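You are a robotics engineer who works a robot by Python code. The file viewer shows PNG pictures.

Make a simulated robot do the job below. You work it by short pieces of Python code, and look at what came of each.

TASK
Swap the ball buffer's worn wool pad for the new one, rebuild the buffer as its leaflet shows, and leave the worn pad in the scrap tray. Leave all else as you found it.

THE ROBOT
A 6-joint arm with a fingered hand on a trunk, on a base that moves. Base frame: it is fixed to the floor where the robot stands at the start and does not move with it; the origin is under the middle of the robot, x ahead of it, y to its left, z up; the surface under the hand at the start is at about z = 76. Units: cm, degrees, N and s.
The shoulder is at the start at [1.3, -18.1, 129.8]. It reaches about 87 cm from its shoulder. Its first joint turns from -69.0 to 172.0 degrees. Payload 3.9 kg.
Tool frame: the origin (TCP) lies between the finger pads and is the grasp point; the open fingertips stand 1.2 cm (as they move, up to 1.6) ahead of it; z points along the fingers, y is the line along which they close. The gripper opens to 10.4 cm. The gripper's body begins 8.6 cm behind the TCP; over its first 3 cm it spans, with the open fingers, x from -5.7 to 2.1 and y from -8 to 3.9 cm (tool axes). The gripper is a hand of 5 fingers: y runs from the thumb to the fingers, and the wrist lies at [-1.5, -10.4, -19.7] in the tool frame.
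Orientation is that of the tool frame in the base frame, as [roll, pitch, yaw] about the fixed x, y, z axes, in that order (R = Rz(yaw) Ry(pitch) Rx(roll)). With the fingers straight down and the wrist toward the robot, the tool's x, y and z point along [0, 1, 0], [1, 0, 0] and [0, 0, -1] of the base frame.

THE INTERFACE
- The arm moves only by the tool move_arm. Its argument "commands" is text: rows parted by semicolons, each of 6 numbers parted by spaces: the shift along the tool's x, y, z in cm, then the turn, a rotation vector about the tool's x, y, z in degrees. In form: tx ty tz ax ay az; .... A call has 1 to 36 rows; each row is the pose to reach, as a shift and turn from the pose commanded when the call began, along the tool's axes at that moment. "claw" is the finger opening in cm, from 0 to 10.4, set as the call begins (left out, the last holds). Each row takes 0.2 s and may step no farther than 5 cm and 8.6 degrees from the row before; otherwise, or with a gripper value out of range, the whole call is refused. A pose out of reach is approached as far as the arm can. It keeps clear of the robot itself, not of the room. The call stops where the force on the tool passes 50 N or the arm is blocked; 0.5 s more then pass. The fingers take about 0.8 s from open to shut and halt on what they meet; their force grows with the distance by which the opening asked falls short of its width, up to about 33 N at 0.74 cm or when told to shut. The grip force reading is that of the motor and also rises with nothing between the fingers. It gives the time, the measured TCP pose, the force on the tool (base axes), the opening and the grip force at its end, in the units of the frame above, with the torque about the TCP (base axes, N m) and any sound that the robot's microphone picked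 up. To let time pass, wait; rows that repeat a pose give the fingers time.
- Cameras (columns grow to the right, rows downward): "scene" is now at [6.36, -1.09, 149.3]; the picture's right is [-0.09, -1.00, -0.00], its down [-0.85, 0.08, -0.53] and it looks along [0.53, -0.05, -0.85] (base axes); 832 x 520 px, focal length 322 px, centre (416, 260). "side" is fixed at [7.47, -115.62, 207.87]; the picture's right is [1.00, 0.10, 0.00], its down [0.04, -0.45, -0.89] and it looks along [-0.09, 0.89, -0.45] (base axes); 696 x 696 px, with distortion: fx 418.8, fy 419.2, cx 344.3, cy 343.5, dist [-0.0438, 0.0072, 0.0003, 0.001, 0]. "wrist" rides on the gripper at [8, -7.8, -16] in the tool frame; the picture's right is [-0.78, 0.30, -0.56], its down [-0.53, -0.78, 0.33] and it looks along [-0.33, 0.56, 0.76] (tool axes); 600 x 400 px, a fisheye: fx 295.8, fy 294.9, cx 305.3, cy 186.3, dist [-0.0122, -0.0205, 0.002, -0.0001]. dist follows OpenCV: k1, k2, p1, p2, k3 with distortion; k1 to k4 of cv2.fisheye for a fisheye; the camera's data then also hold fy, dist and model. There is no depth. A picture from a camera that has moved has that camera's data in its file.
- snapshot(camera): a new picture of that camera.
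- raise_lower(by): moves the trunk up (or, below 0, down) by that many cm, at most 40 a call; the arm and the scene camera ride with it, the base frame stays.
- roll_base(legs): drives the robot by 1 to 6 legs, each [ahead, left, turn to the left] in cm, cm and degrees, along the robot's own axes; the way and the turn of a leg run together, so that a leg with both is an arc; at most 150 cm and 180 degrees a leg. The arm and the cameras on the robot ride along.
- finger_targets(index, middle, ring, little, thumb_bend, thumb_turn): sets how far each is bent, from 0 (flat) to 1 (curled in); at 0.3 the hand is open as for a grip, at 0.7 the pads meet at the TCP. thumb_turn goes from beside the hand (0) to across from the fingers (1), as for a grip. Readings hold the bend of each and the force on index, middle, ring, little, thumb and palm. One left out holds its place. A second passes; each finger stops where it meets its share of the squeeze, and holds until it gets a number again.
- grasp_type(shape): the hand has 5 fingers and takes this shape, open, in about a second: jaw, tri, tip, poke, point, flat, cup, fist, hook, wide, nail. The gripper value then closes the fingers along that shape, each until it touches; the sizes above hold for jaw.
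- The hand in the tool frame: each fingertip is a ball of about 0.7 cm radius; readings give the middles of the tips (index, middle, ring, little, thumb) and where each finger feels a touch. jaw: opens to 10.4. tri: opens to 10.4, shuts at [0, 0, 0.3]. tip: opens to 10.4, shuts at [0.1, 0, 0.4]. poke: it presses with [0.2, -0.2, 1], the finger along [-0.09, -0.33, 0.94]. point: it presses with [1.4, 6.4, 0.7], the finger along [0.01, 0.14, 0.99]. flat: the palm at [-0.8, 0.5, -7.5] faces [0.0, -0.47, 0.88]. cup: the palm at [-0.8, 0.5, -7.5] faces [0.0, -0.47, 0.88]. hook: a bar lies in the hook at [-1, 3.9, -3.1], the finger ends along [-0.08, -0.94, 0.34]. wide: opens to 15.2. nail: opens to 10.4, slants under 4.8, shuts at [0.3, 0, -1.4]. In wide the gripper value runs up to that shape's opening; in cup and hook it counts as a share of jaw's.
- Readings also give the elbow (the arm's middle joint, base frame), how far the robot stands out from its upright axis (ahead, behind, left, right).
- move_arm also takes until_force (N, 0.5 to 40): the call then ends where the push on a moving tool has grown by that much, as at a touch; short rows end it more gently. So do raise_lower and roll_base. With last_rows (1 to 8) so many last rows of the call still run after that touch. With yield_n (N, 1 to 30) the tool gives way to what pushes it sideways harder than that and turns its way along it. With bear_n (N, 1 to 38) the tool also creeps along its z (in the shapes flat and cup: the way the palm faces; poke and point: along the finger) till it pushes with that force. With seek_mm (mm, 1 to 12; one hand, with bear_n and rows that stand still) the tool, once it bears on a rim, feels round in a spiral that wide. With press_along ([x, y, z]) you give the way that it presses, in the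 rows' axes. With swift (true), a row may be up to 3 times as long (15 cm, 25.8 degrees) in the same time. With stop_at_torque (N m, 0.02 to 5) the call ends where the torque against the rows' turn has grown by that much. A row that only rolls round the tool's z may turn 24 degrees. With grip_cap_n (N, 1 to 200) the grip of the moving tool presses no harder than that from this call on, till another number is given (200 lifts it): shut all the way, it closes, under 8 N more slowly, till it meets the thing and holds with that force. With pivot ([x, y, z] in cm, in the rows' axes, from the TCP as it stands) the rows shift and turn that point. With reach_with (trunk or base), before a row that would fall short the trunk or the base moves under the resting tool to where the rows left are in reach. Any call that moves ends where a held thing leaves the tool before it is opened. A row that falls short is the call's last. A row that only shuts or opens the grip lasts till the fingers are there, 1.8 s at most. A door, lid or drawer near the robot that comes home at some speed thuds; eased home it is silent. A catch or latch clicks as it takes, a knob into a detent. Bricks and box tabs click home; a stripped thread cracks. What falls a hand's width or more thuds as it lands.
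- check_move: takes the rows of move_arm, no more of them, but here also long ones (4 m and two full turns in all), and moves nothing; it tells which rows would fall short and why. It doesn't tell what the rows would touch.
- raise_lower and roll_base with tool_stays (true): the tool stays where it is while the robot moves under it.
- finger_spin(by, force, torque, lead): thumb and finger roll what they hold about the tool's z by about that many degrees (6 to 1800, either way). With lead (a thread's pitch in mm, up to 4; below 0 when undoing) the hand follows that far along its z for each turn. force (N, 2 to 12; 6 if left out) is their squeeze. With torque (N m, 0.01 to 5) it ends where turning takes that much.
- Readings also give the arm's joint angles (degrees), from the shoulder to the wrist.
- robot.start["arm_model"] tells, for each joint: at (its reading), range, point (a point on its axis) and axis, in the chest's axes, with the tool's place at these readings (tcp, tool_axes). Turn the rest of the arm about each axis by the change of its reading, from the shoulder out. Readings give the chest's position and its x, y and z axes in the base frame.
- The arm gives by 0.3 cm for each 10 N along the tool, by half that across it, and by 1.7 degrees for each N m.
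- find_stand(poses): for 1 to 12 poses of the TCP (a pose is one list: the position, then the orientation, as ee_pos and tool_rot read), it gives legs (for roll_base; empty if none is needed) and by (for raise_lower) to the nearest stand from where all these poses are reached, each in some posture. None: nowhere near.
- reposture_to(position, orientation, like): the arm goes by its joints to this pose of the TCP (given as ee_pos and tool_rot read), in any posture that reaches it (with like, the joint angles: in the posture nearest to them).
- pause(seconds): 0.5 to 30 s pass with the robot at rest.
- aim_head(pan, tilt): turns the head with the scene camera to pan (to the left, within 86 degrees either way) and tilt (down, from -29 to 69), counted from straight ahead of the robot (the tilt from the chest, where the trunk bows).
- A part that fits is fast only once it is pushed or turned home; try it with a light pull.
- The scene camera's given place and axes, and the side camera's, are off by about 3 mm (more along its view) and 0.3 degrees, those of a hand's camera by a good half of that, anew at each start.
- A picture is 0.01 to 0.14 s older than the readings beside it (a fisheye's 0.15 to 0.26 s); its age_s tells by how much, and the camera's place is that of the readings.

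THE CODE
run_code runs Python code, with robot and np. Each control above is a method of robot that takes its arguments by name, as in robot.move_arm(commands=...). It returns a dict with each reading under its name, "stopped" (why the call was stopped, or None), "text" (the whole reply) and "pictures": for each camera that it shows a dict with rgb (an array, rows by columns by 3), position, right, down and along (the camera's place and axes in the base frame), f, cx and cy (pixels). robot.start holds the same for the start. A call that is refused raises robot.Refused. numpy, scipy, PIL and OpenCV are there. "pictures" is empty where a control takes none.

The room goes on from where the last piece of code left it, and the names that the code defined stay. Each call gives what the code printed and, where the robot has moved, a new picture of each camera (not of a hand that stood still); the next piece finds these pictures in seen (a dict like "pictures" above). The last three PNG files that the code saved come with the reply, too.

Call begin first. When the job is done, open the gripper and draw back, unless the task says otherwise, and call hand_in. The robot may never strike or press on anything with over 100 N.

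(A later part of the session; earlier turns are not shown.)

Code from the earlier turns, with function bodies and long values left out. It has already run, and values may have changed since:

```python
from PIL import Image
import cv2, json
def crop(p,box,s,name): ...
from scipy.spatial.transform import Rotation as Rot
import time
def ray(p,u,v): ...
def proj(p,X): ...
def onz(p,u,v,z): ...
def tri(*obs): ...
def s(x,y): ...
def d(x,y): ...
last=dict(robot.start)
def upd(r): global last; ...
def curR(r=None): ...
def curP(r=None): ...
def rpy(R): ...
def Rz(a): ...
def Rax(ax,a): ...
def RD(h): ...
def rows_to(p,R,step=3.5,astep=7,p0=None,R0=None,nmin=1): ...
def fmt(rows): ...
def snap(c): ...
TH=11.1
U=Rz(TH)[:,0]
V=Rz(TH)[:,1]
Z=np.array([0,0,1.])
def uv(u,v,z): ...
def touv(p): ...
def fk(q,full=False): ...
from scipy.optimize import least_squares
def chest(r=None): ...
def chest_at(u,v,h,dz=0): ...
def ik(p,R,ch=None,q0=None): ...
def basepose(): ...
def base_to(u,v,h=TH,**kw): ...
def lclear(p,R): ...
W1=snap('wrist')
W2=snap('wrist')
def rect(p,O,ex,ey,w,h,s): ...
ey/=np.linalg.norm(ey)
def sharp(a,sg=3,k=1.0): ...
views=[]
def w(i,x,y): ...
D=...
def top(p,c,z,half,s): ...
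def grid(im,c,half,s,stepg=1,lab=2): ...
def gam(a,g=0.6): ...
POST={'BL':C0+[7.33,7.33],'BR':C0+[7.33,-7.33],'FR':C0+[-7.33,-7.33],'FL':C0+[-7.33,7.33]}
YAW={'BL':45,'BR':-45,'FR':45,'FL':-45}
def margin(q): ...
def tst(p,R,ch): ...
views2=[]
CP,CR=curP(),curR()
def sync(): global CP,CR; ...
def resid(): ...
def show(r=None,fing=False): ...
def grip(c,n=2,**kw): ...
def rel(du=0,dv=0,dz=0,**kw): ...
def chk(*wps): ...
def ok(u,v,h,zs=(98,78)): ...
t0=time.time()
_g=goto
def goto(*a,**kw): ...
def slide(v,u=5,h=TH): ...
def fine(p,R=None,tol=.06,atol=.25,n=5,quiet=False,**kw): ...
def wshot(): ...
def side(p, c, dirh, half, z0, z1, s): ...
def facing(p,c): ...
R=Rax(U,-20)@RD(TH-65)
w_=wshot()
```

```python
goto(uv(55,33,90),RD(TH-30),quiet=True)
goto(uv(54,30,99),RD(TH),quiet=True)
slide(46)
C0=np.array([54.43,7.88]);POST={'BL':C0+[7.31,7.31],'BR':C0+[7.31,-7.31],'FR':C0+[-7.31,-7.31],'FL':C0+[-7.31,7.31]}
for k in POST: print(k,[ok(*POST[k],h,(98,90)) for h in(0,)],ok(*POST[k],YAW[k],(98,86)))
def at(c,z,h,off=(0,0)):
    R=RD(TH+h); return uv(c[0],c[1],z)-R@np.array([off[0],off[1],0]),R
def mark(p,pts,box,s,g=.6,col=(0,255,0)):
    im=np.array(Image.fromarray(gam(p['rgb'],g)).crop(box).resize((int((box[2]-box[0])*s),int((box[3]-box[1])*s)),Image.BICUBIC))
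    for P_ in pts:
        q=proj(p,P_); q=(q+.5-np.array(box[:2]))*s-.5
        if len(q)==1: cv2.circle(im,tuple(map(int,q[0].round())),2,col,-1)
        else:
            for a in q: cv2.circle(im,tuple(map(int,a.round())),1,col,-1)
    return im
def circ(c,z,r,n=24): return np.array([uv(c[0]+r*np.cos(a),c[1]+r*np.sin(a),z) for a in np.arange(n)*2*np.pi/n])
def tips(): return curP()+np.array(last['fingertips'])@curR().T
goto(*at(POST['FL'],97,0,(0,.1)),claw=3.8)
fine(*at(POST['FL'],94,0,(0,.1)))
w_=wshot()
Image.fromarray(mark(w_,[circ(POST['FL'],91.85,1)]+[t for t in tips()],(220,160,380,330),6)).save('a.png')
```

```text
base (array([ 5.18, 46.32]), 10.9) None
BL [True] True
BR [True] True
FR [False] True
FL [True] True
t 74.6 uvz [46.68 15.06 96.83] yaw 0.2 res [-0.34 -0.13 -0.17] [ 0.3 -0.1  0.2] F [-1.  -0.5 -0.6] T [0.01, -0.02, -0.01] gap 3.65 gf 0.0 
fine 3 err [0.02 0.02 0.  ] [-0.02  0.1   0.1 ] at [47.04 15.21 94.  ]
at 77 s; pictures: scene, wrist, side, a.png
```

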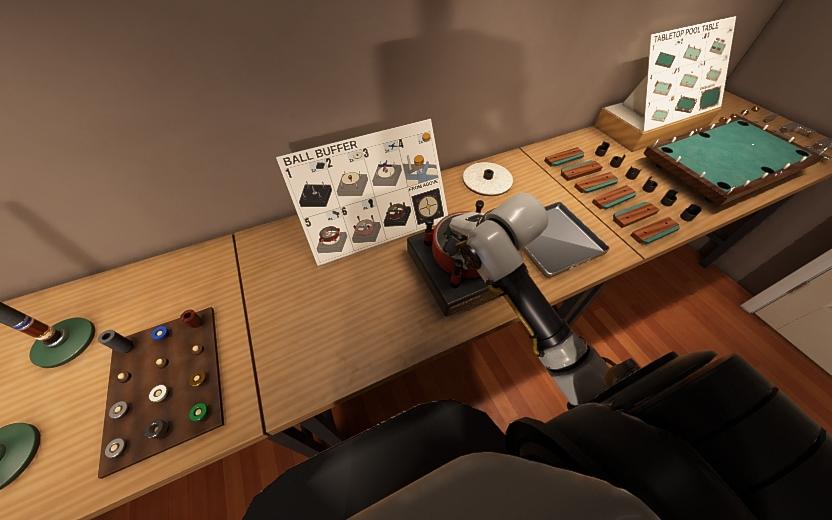

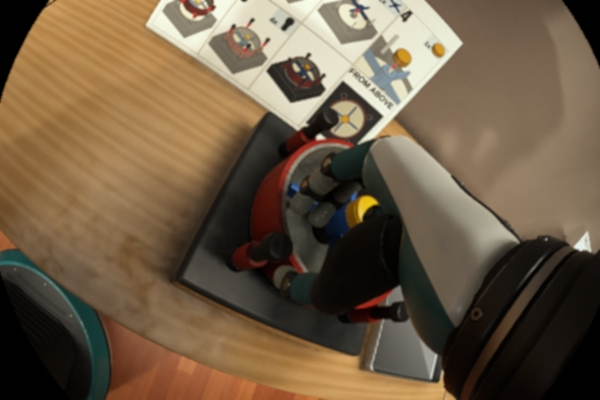

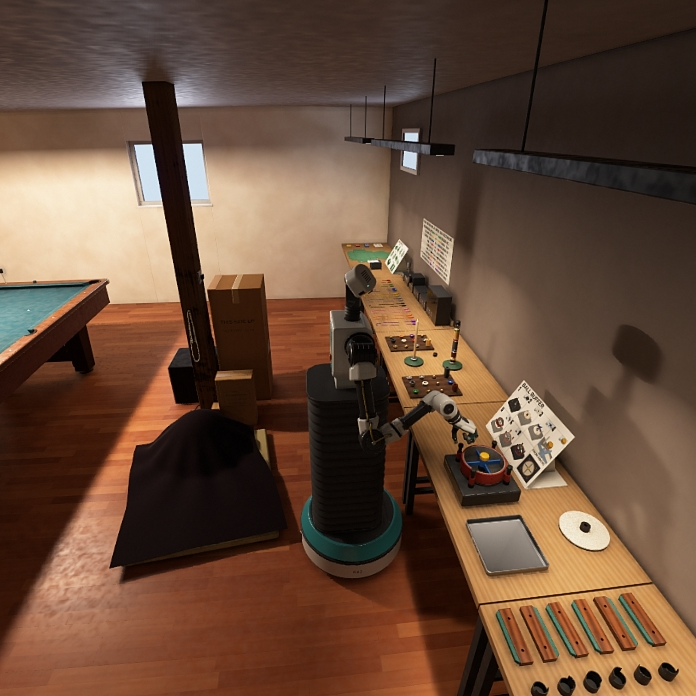

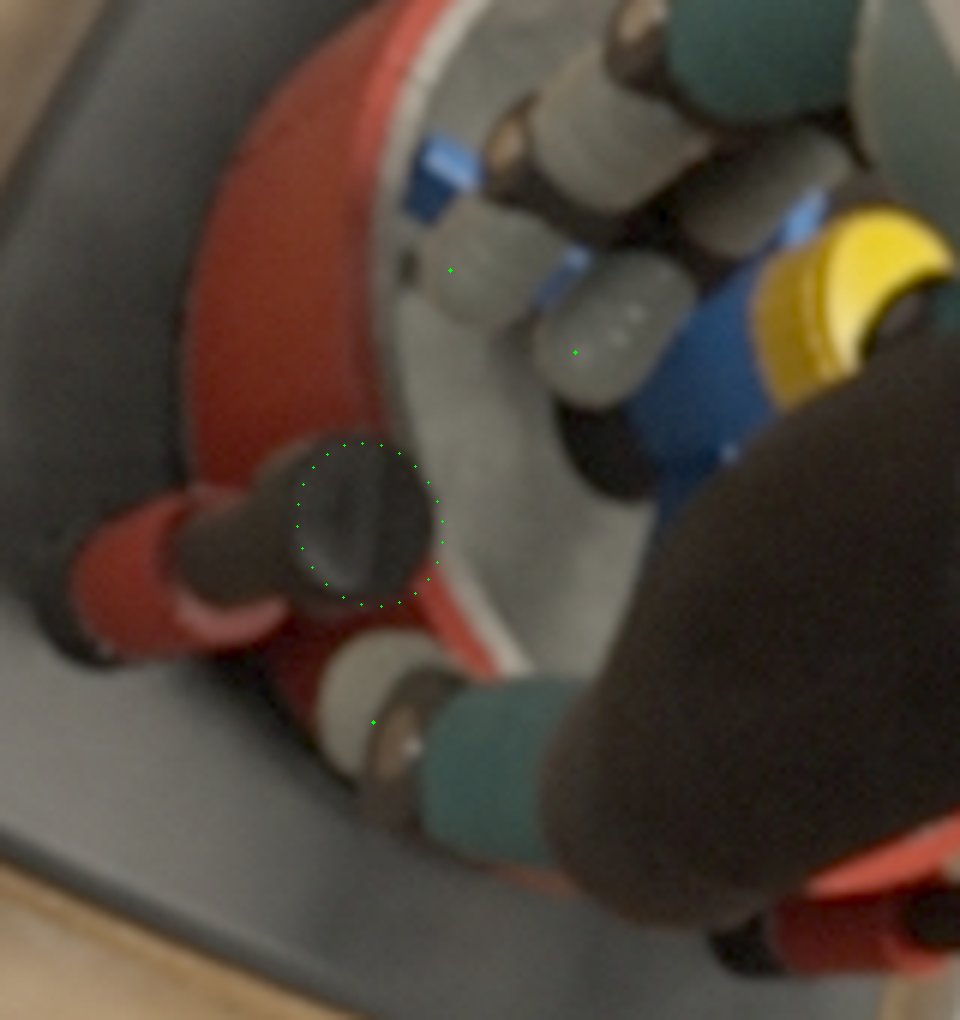

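```python
fine(*at(POST['FL'],91.55,0,(0,.1)))
w0=wshot()
grip(0,n=6,grip_cap_n=6)
w_=wshot();show(fing=True)
Image.fromarray(np.hstack([mark(x,[circ(POST['FL'],91.85,1)]+[t for t in tips()],(230,170,360,310),6) for x in(w0,w_)])).save('a.png')
```

```text
fine 4 err [ 0.02  0.17 -0.13] [0.1  0.02 0.1 ] at [47.04 15.36 91.42]
t 84.0 uvz [47.05 15.36 91.42] yaw 0.1 res [ 0.1   0.36 -0.04] [ 0.1 -0.1  0.1] F [ 0.6 -0.5  0.4] T [0.02, 0.0, -0.02] gap 1.35 gf 4.4 
    mean force: [0.47, -0.03, 0.35]
    finger forces: [2.1, 1.7, 0.0, 0.1, 3.5, 0.0]
    fingertips: [[0.98, 1.52, 0.38], [-0.88, 1.06, 0.32], [-2.47, -0.71, -6.2], [-3.56, -0.69, -6.7], [-0.01, -1.73, 0.34]]
    touch: [[0.62, 0.97, 0.34], [-0.52, 0.69, 0.38], -, -, [0.13, -1.04, 0.24]]
t 84.5 uvz [47.04 15.35 91.42] yaw 0.1 res [ 0.08  0.35 -0.04] [ 0.1 -0.1  0.1] F [ 0.   0.1 -0.2] T [-0.01, 0.0, 0.01] gap 1.28 gf 4.6 
    mean force: [0.91, -0.39, 0.35]
    finger forces: [2.3, 1.7, 0.0, 0.0, 3.8, 0.0]
    fingertips: [[0.98, 1.52, 0.38], [-0.88, 1.06, 0.32], [-2.4, -0.64, -6.22], [-3.73, -0.7, -6.82], [0.01, -1.61, 0.25]]
    touch: [[0.67, 1.02, 0.41], [-0.5, 0.75, 0.38], -, -, [0.07, -1.09, 0.32]]
at 85 s; pictures: scene, wrist, side, a.png
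```

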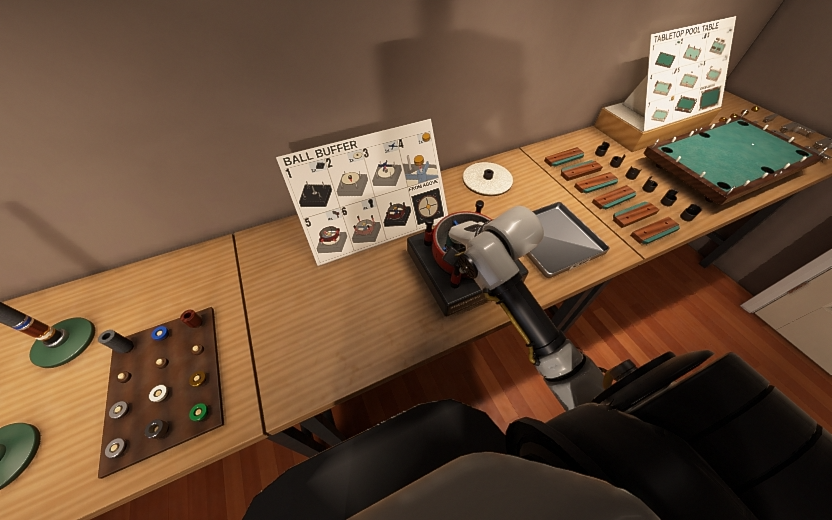

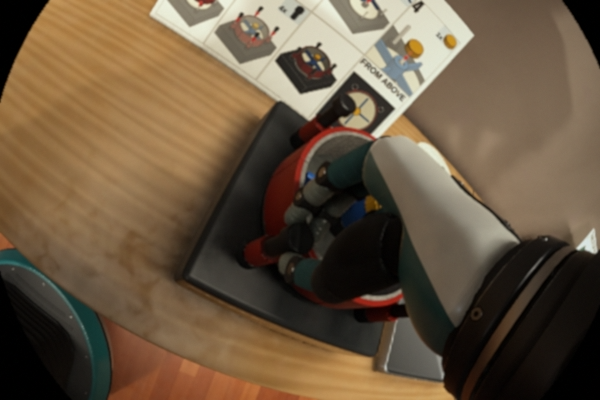

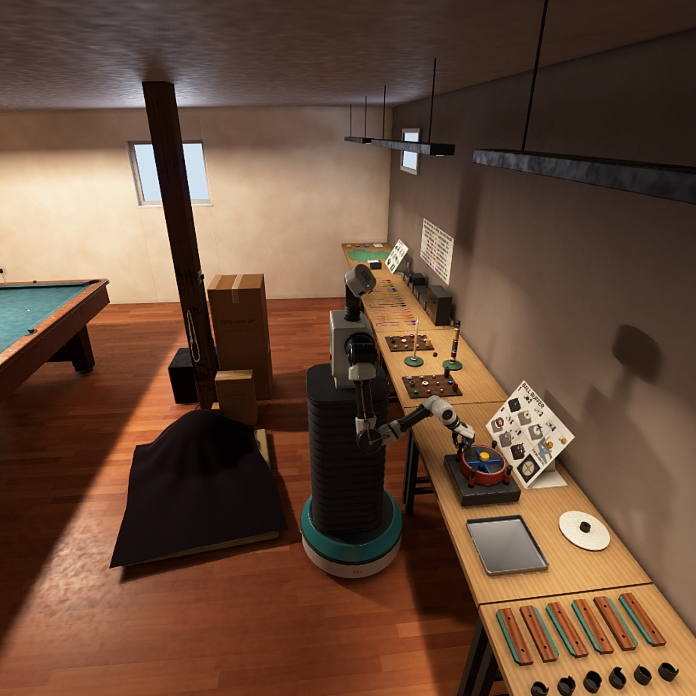

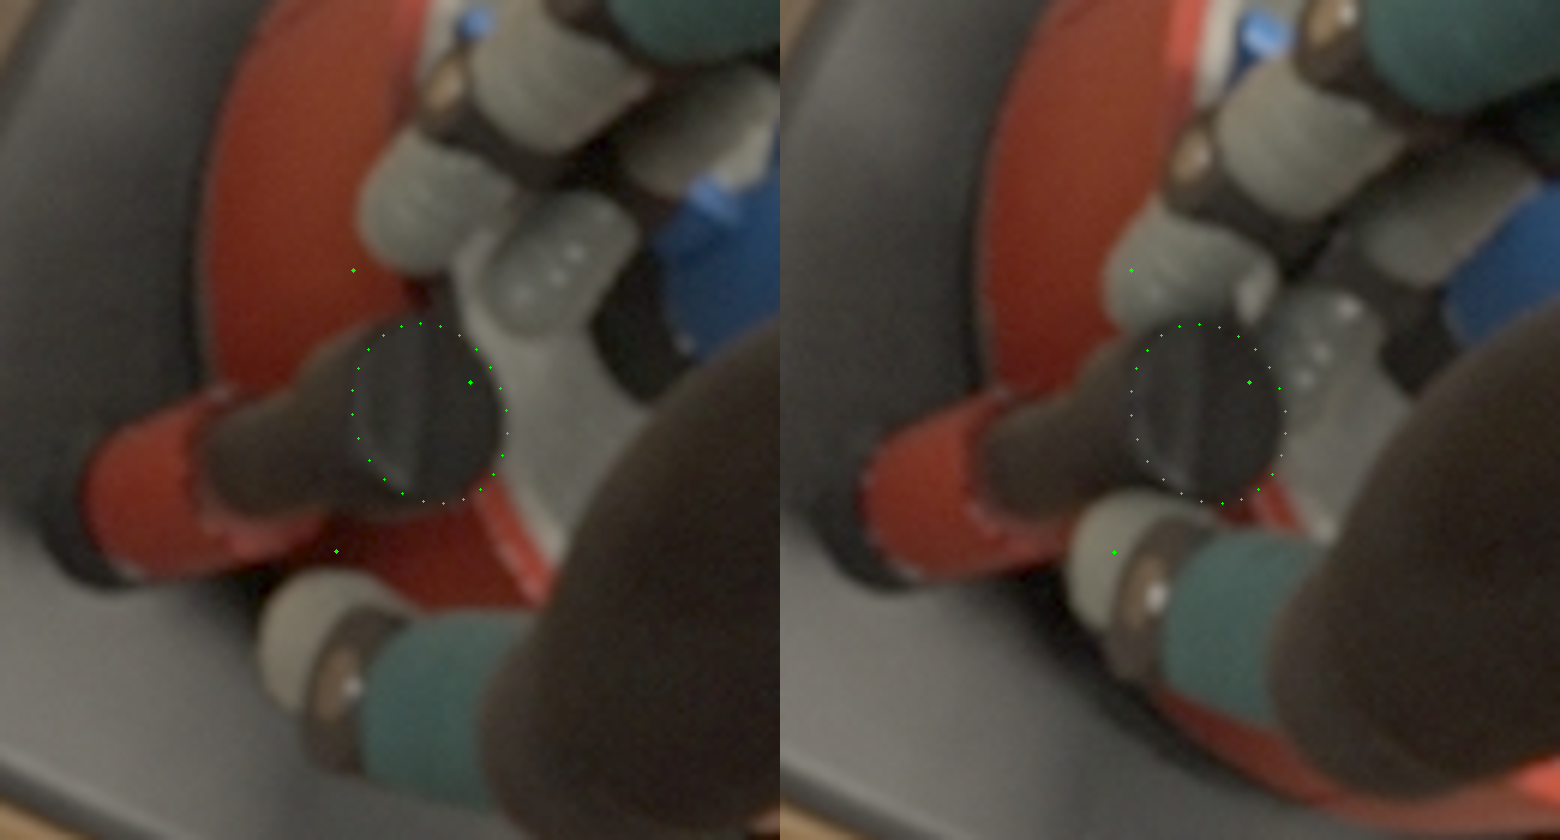

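```python
import re,ast
def touches(r=None):
    r=r or last
    l=[x for x in r['text'].split('\n') if x.startswith('touch:')]
    if not l: return [None]*5
    return [None if t is None else np.array(t) for t in ast.literal_eval(re.sub(r'(?<=[\[ ])-(?=[,\]])','None',l[0][6:].strip()))]
def tcirc(r=None,rad=None):
    t=touches(r);P_=np.array([t[i][:2] for i in(0,1,4)])
    if rad is None:
        A=np.c_[2*P_,np.ones(3)];x=np.linalg.solve(A,(P_**2).sum(1));return x[:2],np.sqrt(x[2]+x[0]**2+x[1]**2)
    s_=least_squares(lambda c:np.linalg.norm(P_-c,axis=1)-rad,[0,0]);return s_.x,s_.fun
c_,r_=tcirc();print(c_,r_,touv(curP()+curR()@np.r_[c_,0]))
TOUCH={'FL':touv(curP()+curR()@np.r_[c_,0])}
grip(3.8)
rel(dz=8)
CAL=[]
plan=[(58,10,101,0,0,0),(62,12,100,-45,0,0),(64,6,100,-75,0,0),(60,0,100,30,0,0),(64,-6,101,55,0,0),(64,10,102,0,-25,0),(60,8,102,-30,-20,-15),(58,4,102,10,-10,20),(56,12,104,-20,15,0),(64,18,101,15,-10,0)]
for u,v,z,h,a,b in plan:
    R=Rax(U,b)@Rax(V,a)@RD(TH+h);p=uv(u,v,z)
    t=chk((p,R))['text']
    if not t.startswith('every row'): print('skip',u,v,h,t[:120]);continue
    goto(p,R,quiet=True);w_=wshot();w_['P']=curP();w_['R']=curR();CAL.append(w_)
print(len(CAL))
ims=[w_['rgb'] for w_ in CAL]+[np.zeros_like(CAL[0]['rgb'])]*12
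Image.fromarray(np.vstack([np.hstack(ims[i*3:i*3+3]) for i in range(4)])).save('a.png')
```

```text
[ 0.29 -0.01] 1.0998030992086076 [47.02 15.64 91.42]
t 86.3 uvz [47.03 15.36 91.41] yaw 0.1 res [ 0.08  0.36 -0.05] [ 0.1 -0.1  0.1] F [ 0.1 -0.  -0.3] T [0.02, -0.04, -0.04] gap 3.69 gf 0.1 
    mean force: [0.07, -0.06, 0.06]
    finger forces: [0.0, 0.0, 0.0, 0.0, 0.1, 0.0]
    fingertips: [[0.94, 2.62, 0.39], [-0.91, 2.65, 0.44], [-2.56, -0.75, -5.61], [-3.65, -0.77, -6.24], [-0.05, -2.75, 0.29]]
t 87.4 uvz [47.   15.16 99.56] yaw 0.1 res [0.04 0.15 0.1 ] [-0.   0.   0.1] F [-0.7 -1.3  0.3] T [0.03, -0.03, 0.0] gap 3.69 gf 0.2 
skip 64 -6 55 would fall short: row 1 (row 1: the arm is stretched; short by 2.8 cm and 9.0 degrees; no clear posture reaches the last
9
at 109 s; pictures: scene, wrist, side, a.png
```

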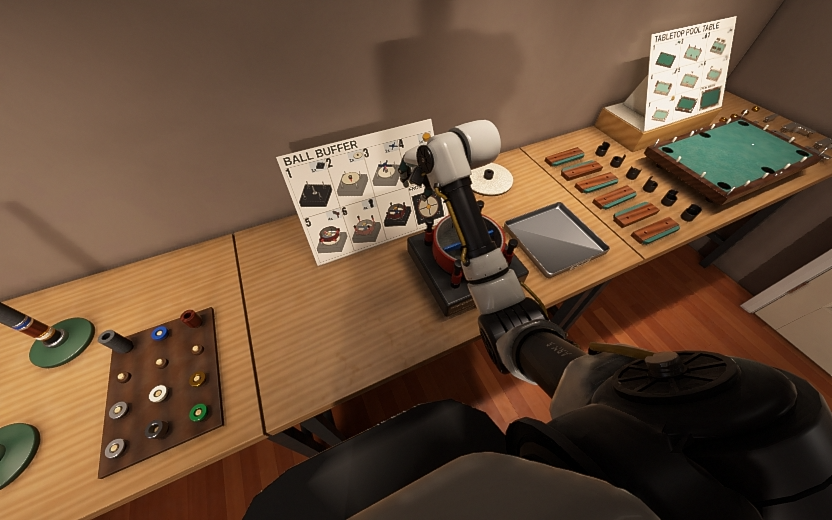

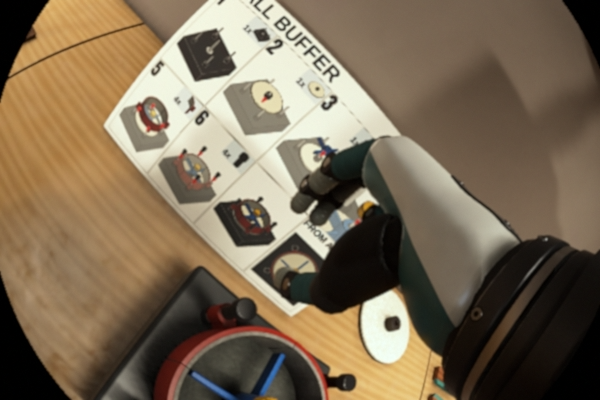

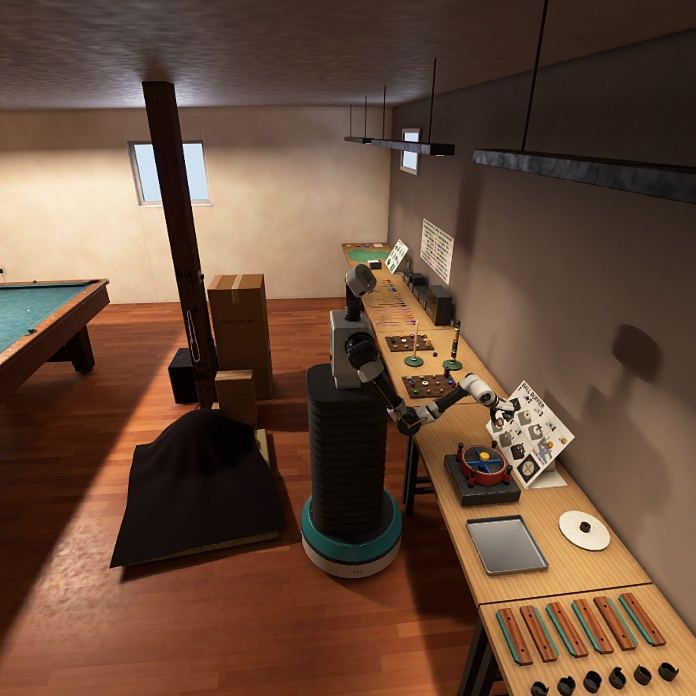

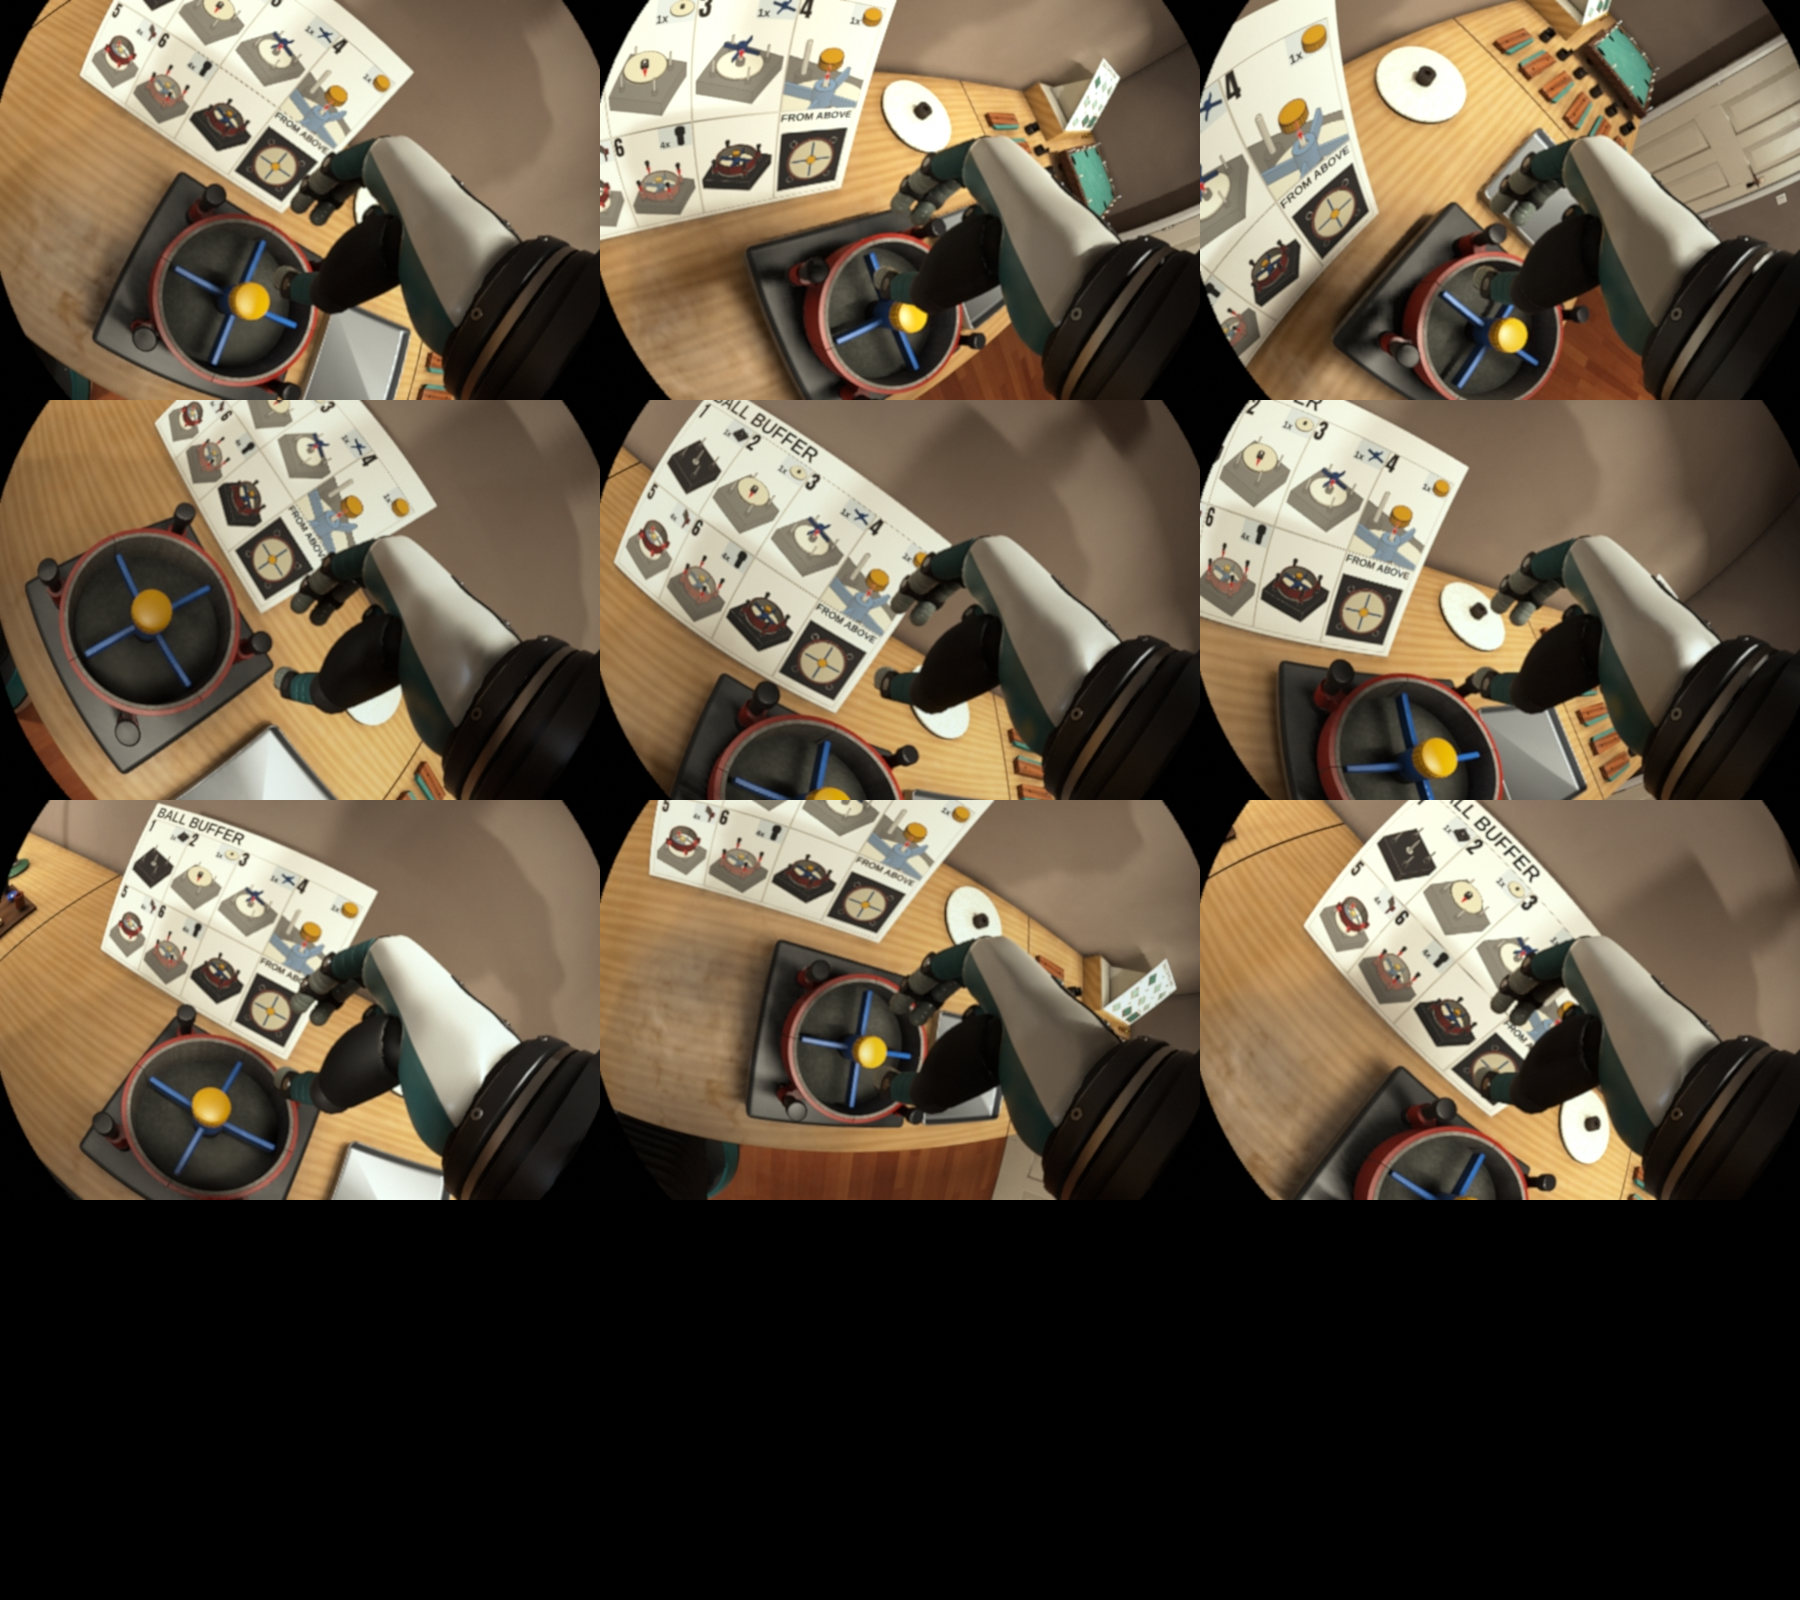

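```python
ALL=CAL+[W1,W2]+views+views2
S=16
LT2=uv(86.8,44,102.3)
def rg(w_): return cv2.cvtColor(rect(w_,LT2,-V,ey,42,30,S),cv2.COLOR_RGB2GRAY).astype(np.float32)
G=[rg(w_) for w_ in ALL]
ref=G[4]
pts=cv2.goodFeaturesToTrack(ref,90,.03,22,blockSize=9)[:,0].round().astype(int)
H=20;SR=18
OBS=[]
for j,(x,y) in enumerate(pts):
    if x<H+SR or y<H+SR or x>=ref.shape[1]-H-SR or y>=ref.shape[0]-H-SR: continue
    T=ref[y-H:y+H+1,x-H:x+H+1];o=[]
    for i,g in enumerate(G):
        m=cv2.matchTemplate(g[y-H-SR:y+H+SR+1,x-H-SR:x+H+SR+1],T,cv2.TM_CCOEFF_NORMED)
        _,mx,_,(a,b)=cv2.minMaxLoc(m)
        if mx<.93 or a in(0,2*SR) or b in (0,2*SR): continue
        da=.5*(m[b,a-1]-m[b,a+1])/(m[b,a-1]-2*mx+m[b,a+1]);db=.5*(m[b-1,a]-m[b+1,a])/(m[b-1,a]-2*mx+m[b+1,a])
        X=LT2-V*(x+a+da-SR)/S+ey*(y+b+db-SR)/S
        q=proj(ALL[i],X)[0]
        if 12<q[0]<588 and 12<q[1]<388:o.append((i,q))
    if len(o)>=5: OBS.append((LT2-V*x/S+ey*y/S,o))
print(len(OBS),np.bincount([i for _,o in OBS for i,_ in o]))
def corr(p,x,e=None):
    Cm=np.array([p['right'],p['down'],p['along']]).T
    u_,_,vt=np.linalg.svd(Cm);Cm=u_@vt
    q=dict(p);pos=np.array(p['position'])+Cm@x[:3];Cm=Cm@Rot.from_rotvec(np.radians(x[3:6])).as_matrix()
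    if e is not None: pos=pos+e[:3];Cm=Rot.from_rotvec(np.radians(e[3:])).as_matrix()@Cm
    q['position']=pos;q['right'],q['down'],q['along']=Cm.T;return q
nv=len(ALL);npt=len(OBS)
byv=[[(j,q) for j,(_,o) in enumerate(OBS) for ii,q in o if ii==i] for i in range(nv)]
def fun(x):
    E=x[6:6+6*nv].reshape(nv,6);X=x[6+6*nv:].reshape(-1,3);r=[x[:3]/.3,x[3:6]/.4,(E[:,:3]/.06).ravel(),(E[:,3:]/.1).ravel()]
    for i in range(nv):
        if byv[i]: r.append(((proj(corr(ALL[i],x[:6],E[i]),X[[j for j,_ in byv[i]]])-np.array([q for _,q in byv[i]]))/.25).ravel())
    return np.concatenate(r)
x0=np.r_[np.zeros(6+6*nv),np.array([o[0] for o in OBS]).ravel()]
sol=least_squares(fun,x0,loss='soft_l1',max_nfev=40)
XC=sol.x[:6];print(XC,'sd',np.sqrt(np.diag(np.linalg.inv(sol.jac.T@sol.jac))[:6]))
print(sol.x[6:6+6*nv].reshape(nv,6));print('rms px',np.sqrt(np.mean((sol.fun[6+6*nv:]*.25)**2)))
for k,o in D.items():
    X,e=tri(*[(corr(views[i],XC),)+w(i,*o[i])[1:] for i in range(3)]);print(k,touv(X),e)
```

```text
54 [49 43 29 44 54 45 52 36 40 41 40 42 37 29 36 34 27 27]
[-0.2  -0.03 -0.24  0.03  0.13  0.17] sd [0.09 0.06 0.1  0.08 0.09 0.1 ]
[[-0.07 -0.02  0.01 -0.08  0.06  0.04]
 [ 0.02 -0.04  0.08 -0.02  0.04 -0.06]
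 [-0.    0.02  0.05 -0.08  0.02  0.  ]
 [-0.02  0.05 -0.02 -0.05  0.    0.14]
 [ 0.03  0.06 -0.05  0.04 -0.01  0.04]
 [-0.05  0.01 -0.05 -0.01  0.04  0.01]
 [-0.02 -0.1   0.07 -0.01 -0.02 -0.06]
 [-0.03 -0.02  0.01 -0.03  0.03 -0.08]
 [ 0.01  0.02 -0.01  0.04 -0.02  0.01]
 [ 0.03  0.02  0.    0.   -0.12  0.03]
 [ 0.03 -0.09  0.01  0.06 -0.03 -0.04]
 [ 0.02  0.03 -0.08  0.02  0.02  0.01]
 [ 0.09 -0.   -0.02 -0.06 -0.06  0.03]
 [-0.01 -0.04 -0.01 -0.08  0.03 -0.01]
 [ 0.03  0.06 -0.01  0.07 -0.05 -0.01]
 [-0.   -0.04  0.03  0.01 -0.02 -0.06]
 [-0.01  0.02 -0.04  0.01  0.08  0.03]
 [-0.04  0.01  0.03  0.11  0.02  0.01]]
rms px 0.05643102842751907
BL [61.84 15.52 91.53] [0.06 0.07 0.04]
BR [61.62  0.77 91.82] [0.14 0.17 0.11]
FR [46.95  0.77 91.68] [0.1  0.14 0.12]
FL [47.   15.5  91.75] [0.06 0.09 0.09]
Y [54.35  8.16 91.83] [0.13 0.14 0.11]
sB [63.    8.08 89.86] [0.1  0.2  0.13]
sR [54.37 -0.68 89.72] [0.15 0.16 0.1 ]
sF [45.53  8.11 89.93] [0.08 0.08 0.07]
sL [54.52 17.12 89.19] [0.1  0.13 0.22]
tB [61.56  8.11 88.37] [0.06 0.12 0.1 ]
tR [54.33  0.94 88.61] [0.08 0.07 0.05]
tF [47.17  8.11 88.67] [0.1  0.14 0.14]
tL [54.33 15.22 88.55] [0.09 0.14 0.13]
at 109 s; pictures: none, as the robot has not moved
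```

```python
XC=np.array([-.25,-.02,-.24,.03,.13,.17])
def wshot():
    upd(robot.pause(seconds=.5)); q=corr(snap('wrist'),XC); q['P']=curP();q['R']=curR();q['tips']=tips(); return q
C0=np.array([54.33,8.24]);POST={'BL':C0+[7.33,7.33],'BR':C0+[7.33,-7.33],'FR':C0+[-7.33,-7.33],'FL':C0+[-7.33,7.33]}
def fine(p,R=None,tol=.07,atol=.3,n=8,g=.55,quiet=False,**kw):
    p=np.array(p,float); R=CR.copy() if R is None else R
    if np.linalg.norm(p-curP())>.7 or np.linalg.norm(Rot.from_matrix(R@curR().T).as_rotvec())>.02:
        goto(p,R,quiet=True,hold=1,**kw)
        if last['stopped']: show(); return last
    for i in range(n):
        e=p-curP(); er=Rot.from_matrix(R@curR().T).as_rotvec()
        if np.linalg.norm(e)<tol and np.degrees(np.linalg.norm(er))<atol: break
        goto(CP+g*e,Rot.from_rotvec(g*er).as_matrix()@CR,hold=1,quiet=True)
    if not quiet: print('fine',i,'err',touv(curP()-p),np.degrees(Rot.from_matrix(curR()@R.T).as_rotvec()).round(2),'at',touv(curP()))
    return last
def tview(w_,extra=[],box=(230,170,360,310),s=6): return mark(w_,list(extra)+[t for t in w_['tips'][[0,1,4]]],box,s)
def mf():
    upd(robot.pause(seconds=.6)); return touv(np.array(last['mean force']))
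goto(*at(POST['FL'],98,0),quiet=True)
goto(*at(POST['FL'],93.5,0),quiet=True)
fine(*at(POST['FL'],91.5,0,(0,.05)))
w0=wshot()
grip(0,n=6,grip_cap_n=12)
c_,r_=tcirc();print(c_,r_,touv(curP()+curR()@np.r_[c_,0]))
r=rel(dz=1.5,step=.15,until_force=8,fing=True)
print(mf())
w_=wshot()
Image.fromarray(np.hstack([tview(x,[circ(POST['FL'],91.85,1)]) for x in(w0,w_)])).save('a.png')
```

```text
fine 7 err [ 0.08 -0.06  0.  ] [-0.06 -0.22 -0.1 ] at [47.03 15.51 91.5 ]
t 121.3 uvz [46.94 15.49 91.55] yaw -0.1 res [-0.1  -0.04  0.03] [ 0.  -0.  -0.2] F [-2.   1.6  0.8] T [0.0, 0.02, 0.01] gap 1.1 gf 12.2 
    mean force: [-0.66, 0.71, 0.16]
    finger forces: [6.1, 5.0, 0.0, 0.0, 12.0, 0.0]
    fingertips: [[0.83, 1.31, 0.47], [-0.92, 1.36, 0.42], [-2.54, -0.44, -6.56], [-3.69, -0.52, -7.08], [0.06, -1.53, 0.33]]
    touch: [[0.52, 0.87, 0.49], [-0.7, 1.02, 0.4], -, -, [-0.16, -1.1, 0.43]]
[-0.2   0.02] 1.1184254808653145 [46.96 15.29 91.55]
t 123.0 uvz [46.81 15.61 91.67] yaw -0.1 res [-0.23  0.07 -1.35] [ 0.  -0.  -0.2] F [-0.5 -0.3  0.3] T [-0.01, 0.04, 0.0] gap 1.01 gf 12.0 STOP stopped in row 6: the force on the tool changed by as much as was asked; the commanded pose now lies on the row's line, as far along as the tool got
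    finger forces: [5.7, 6.0, 0.0, 0.0, 11.5, 0.1]
    fingertips: [[0.85, 1.31, 0.43], [-0.92, 1.36, 0.42], [-2.54, -0.44, -6.56], [-3.69, -0.52, -7.08], [-0.02, -1.55, 0.4]]
    touch: [[0.54, 0.88, 0.54], [-0.74, 0.99, 0.38], -, -, [-0.09, -1.01, 0.39]]
    heard: pop
    stopped in row 6: the force on the tool changed by as much as was asked; the commanded pose now lies on the row's line, as far along as the tool got
[ 0.01  0.08 -0.1 ]
at 124 s; pictures: scene, wrist, side, a.png
```

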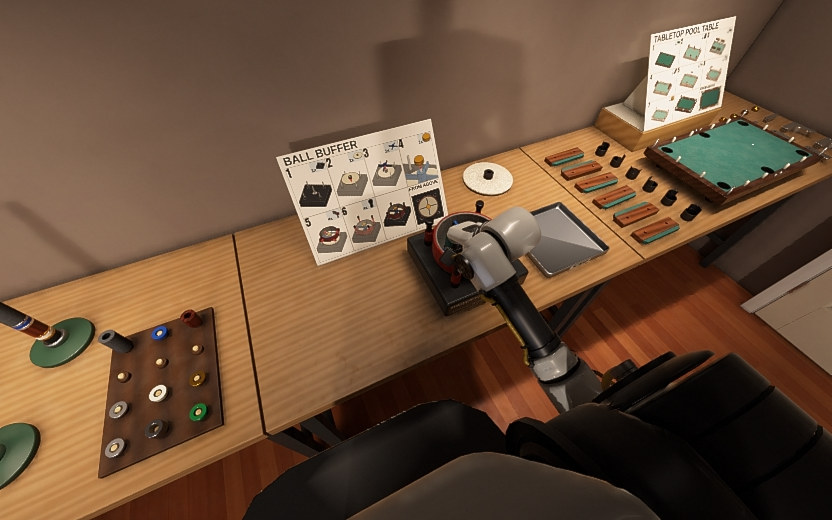

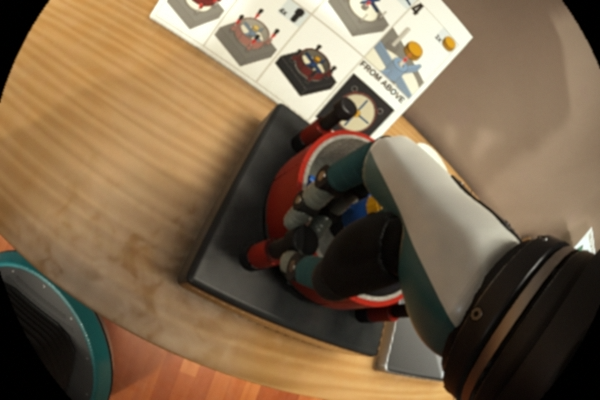

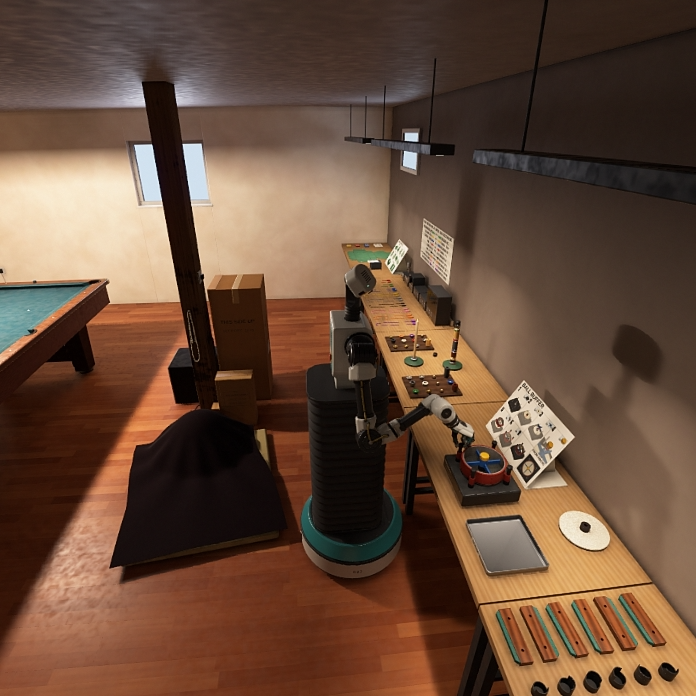

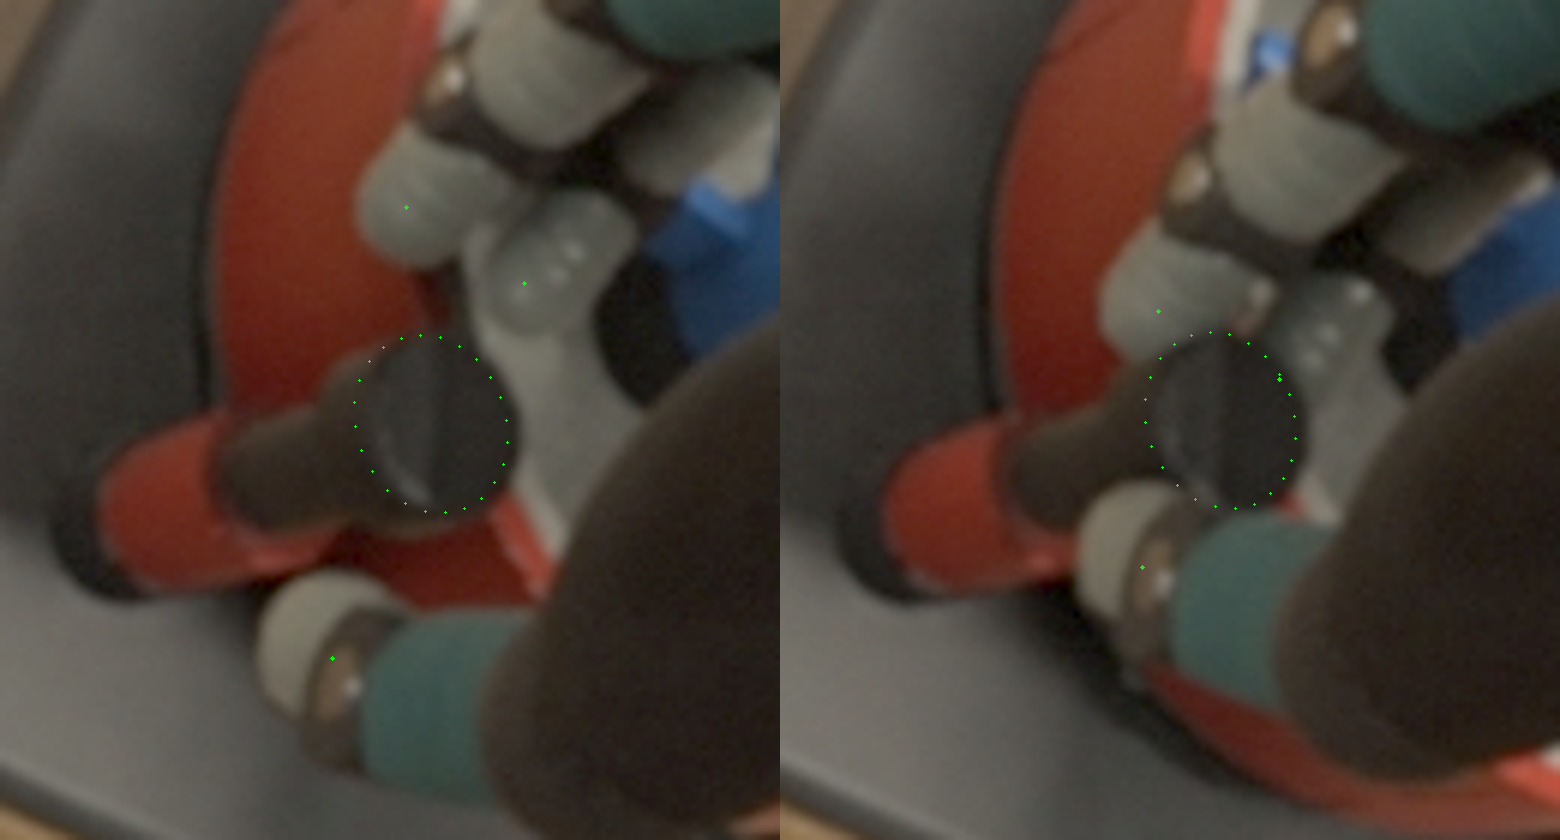

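```python
r=rel(dz=4,step=.4,until_force=8,fing=True)
print(mf())
w_=wshot()
def hcirc(w_,c,z,r,n=24): return np.array([w_['P']+w_['R']@np.array([c[0]+r*np.cos(a),c[1]+r*np.sin(a),z]) for a in np.arange(n)*2*np.pi/n])
Image.fromarray(tview(w_,[circ(POST['FL'],87.85,1.1),hcirc(w_,(-.1,0),-.35,1),hcirc(w_,(-.1,0),3.65,.7)],(190,170,350,310),8)).save('a.png')
```

```text
t 126.9 uvz [46.94 15.59 95.6 ] yaw -0.1 res [ 0.13 -0.02 -0.07] [0. 0. 0.] F [ 0.5  0.5 -0.9] T [-0.01, 0.01, -0.01] gap 1.07 gf 12.3 
    finger forces: [4.8, 6.6, 0.1, 0.0, 11.6, 0.1]
    fingertips: [[0.97, 1.21, 0.46], [-0.92, 1.36, 0.42], [-2.54, -0.44, -6.56], [-3.69, -0.52, -7.08], [-0.05, -1.45, 0.26]]
    touch: [[0.55, 0.98, 0.59], [-0.75, 0.94, 0.4], -, -, [-0.16, -1.06, 0.34]]
[-0.11  0.07 -0.22]
at 128 s; pictures: scene, wrist, side, a.png
```

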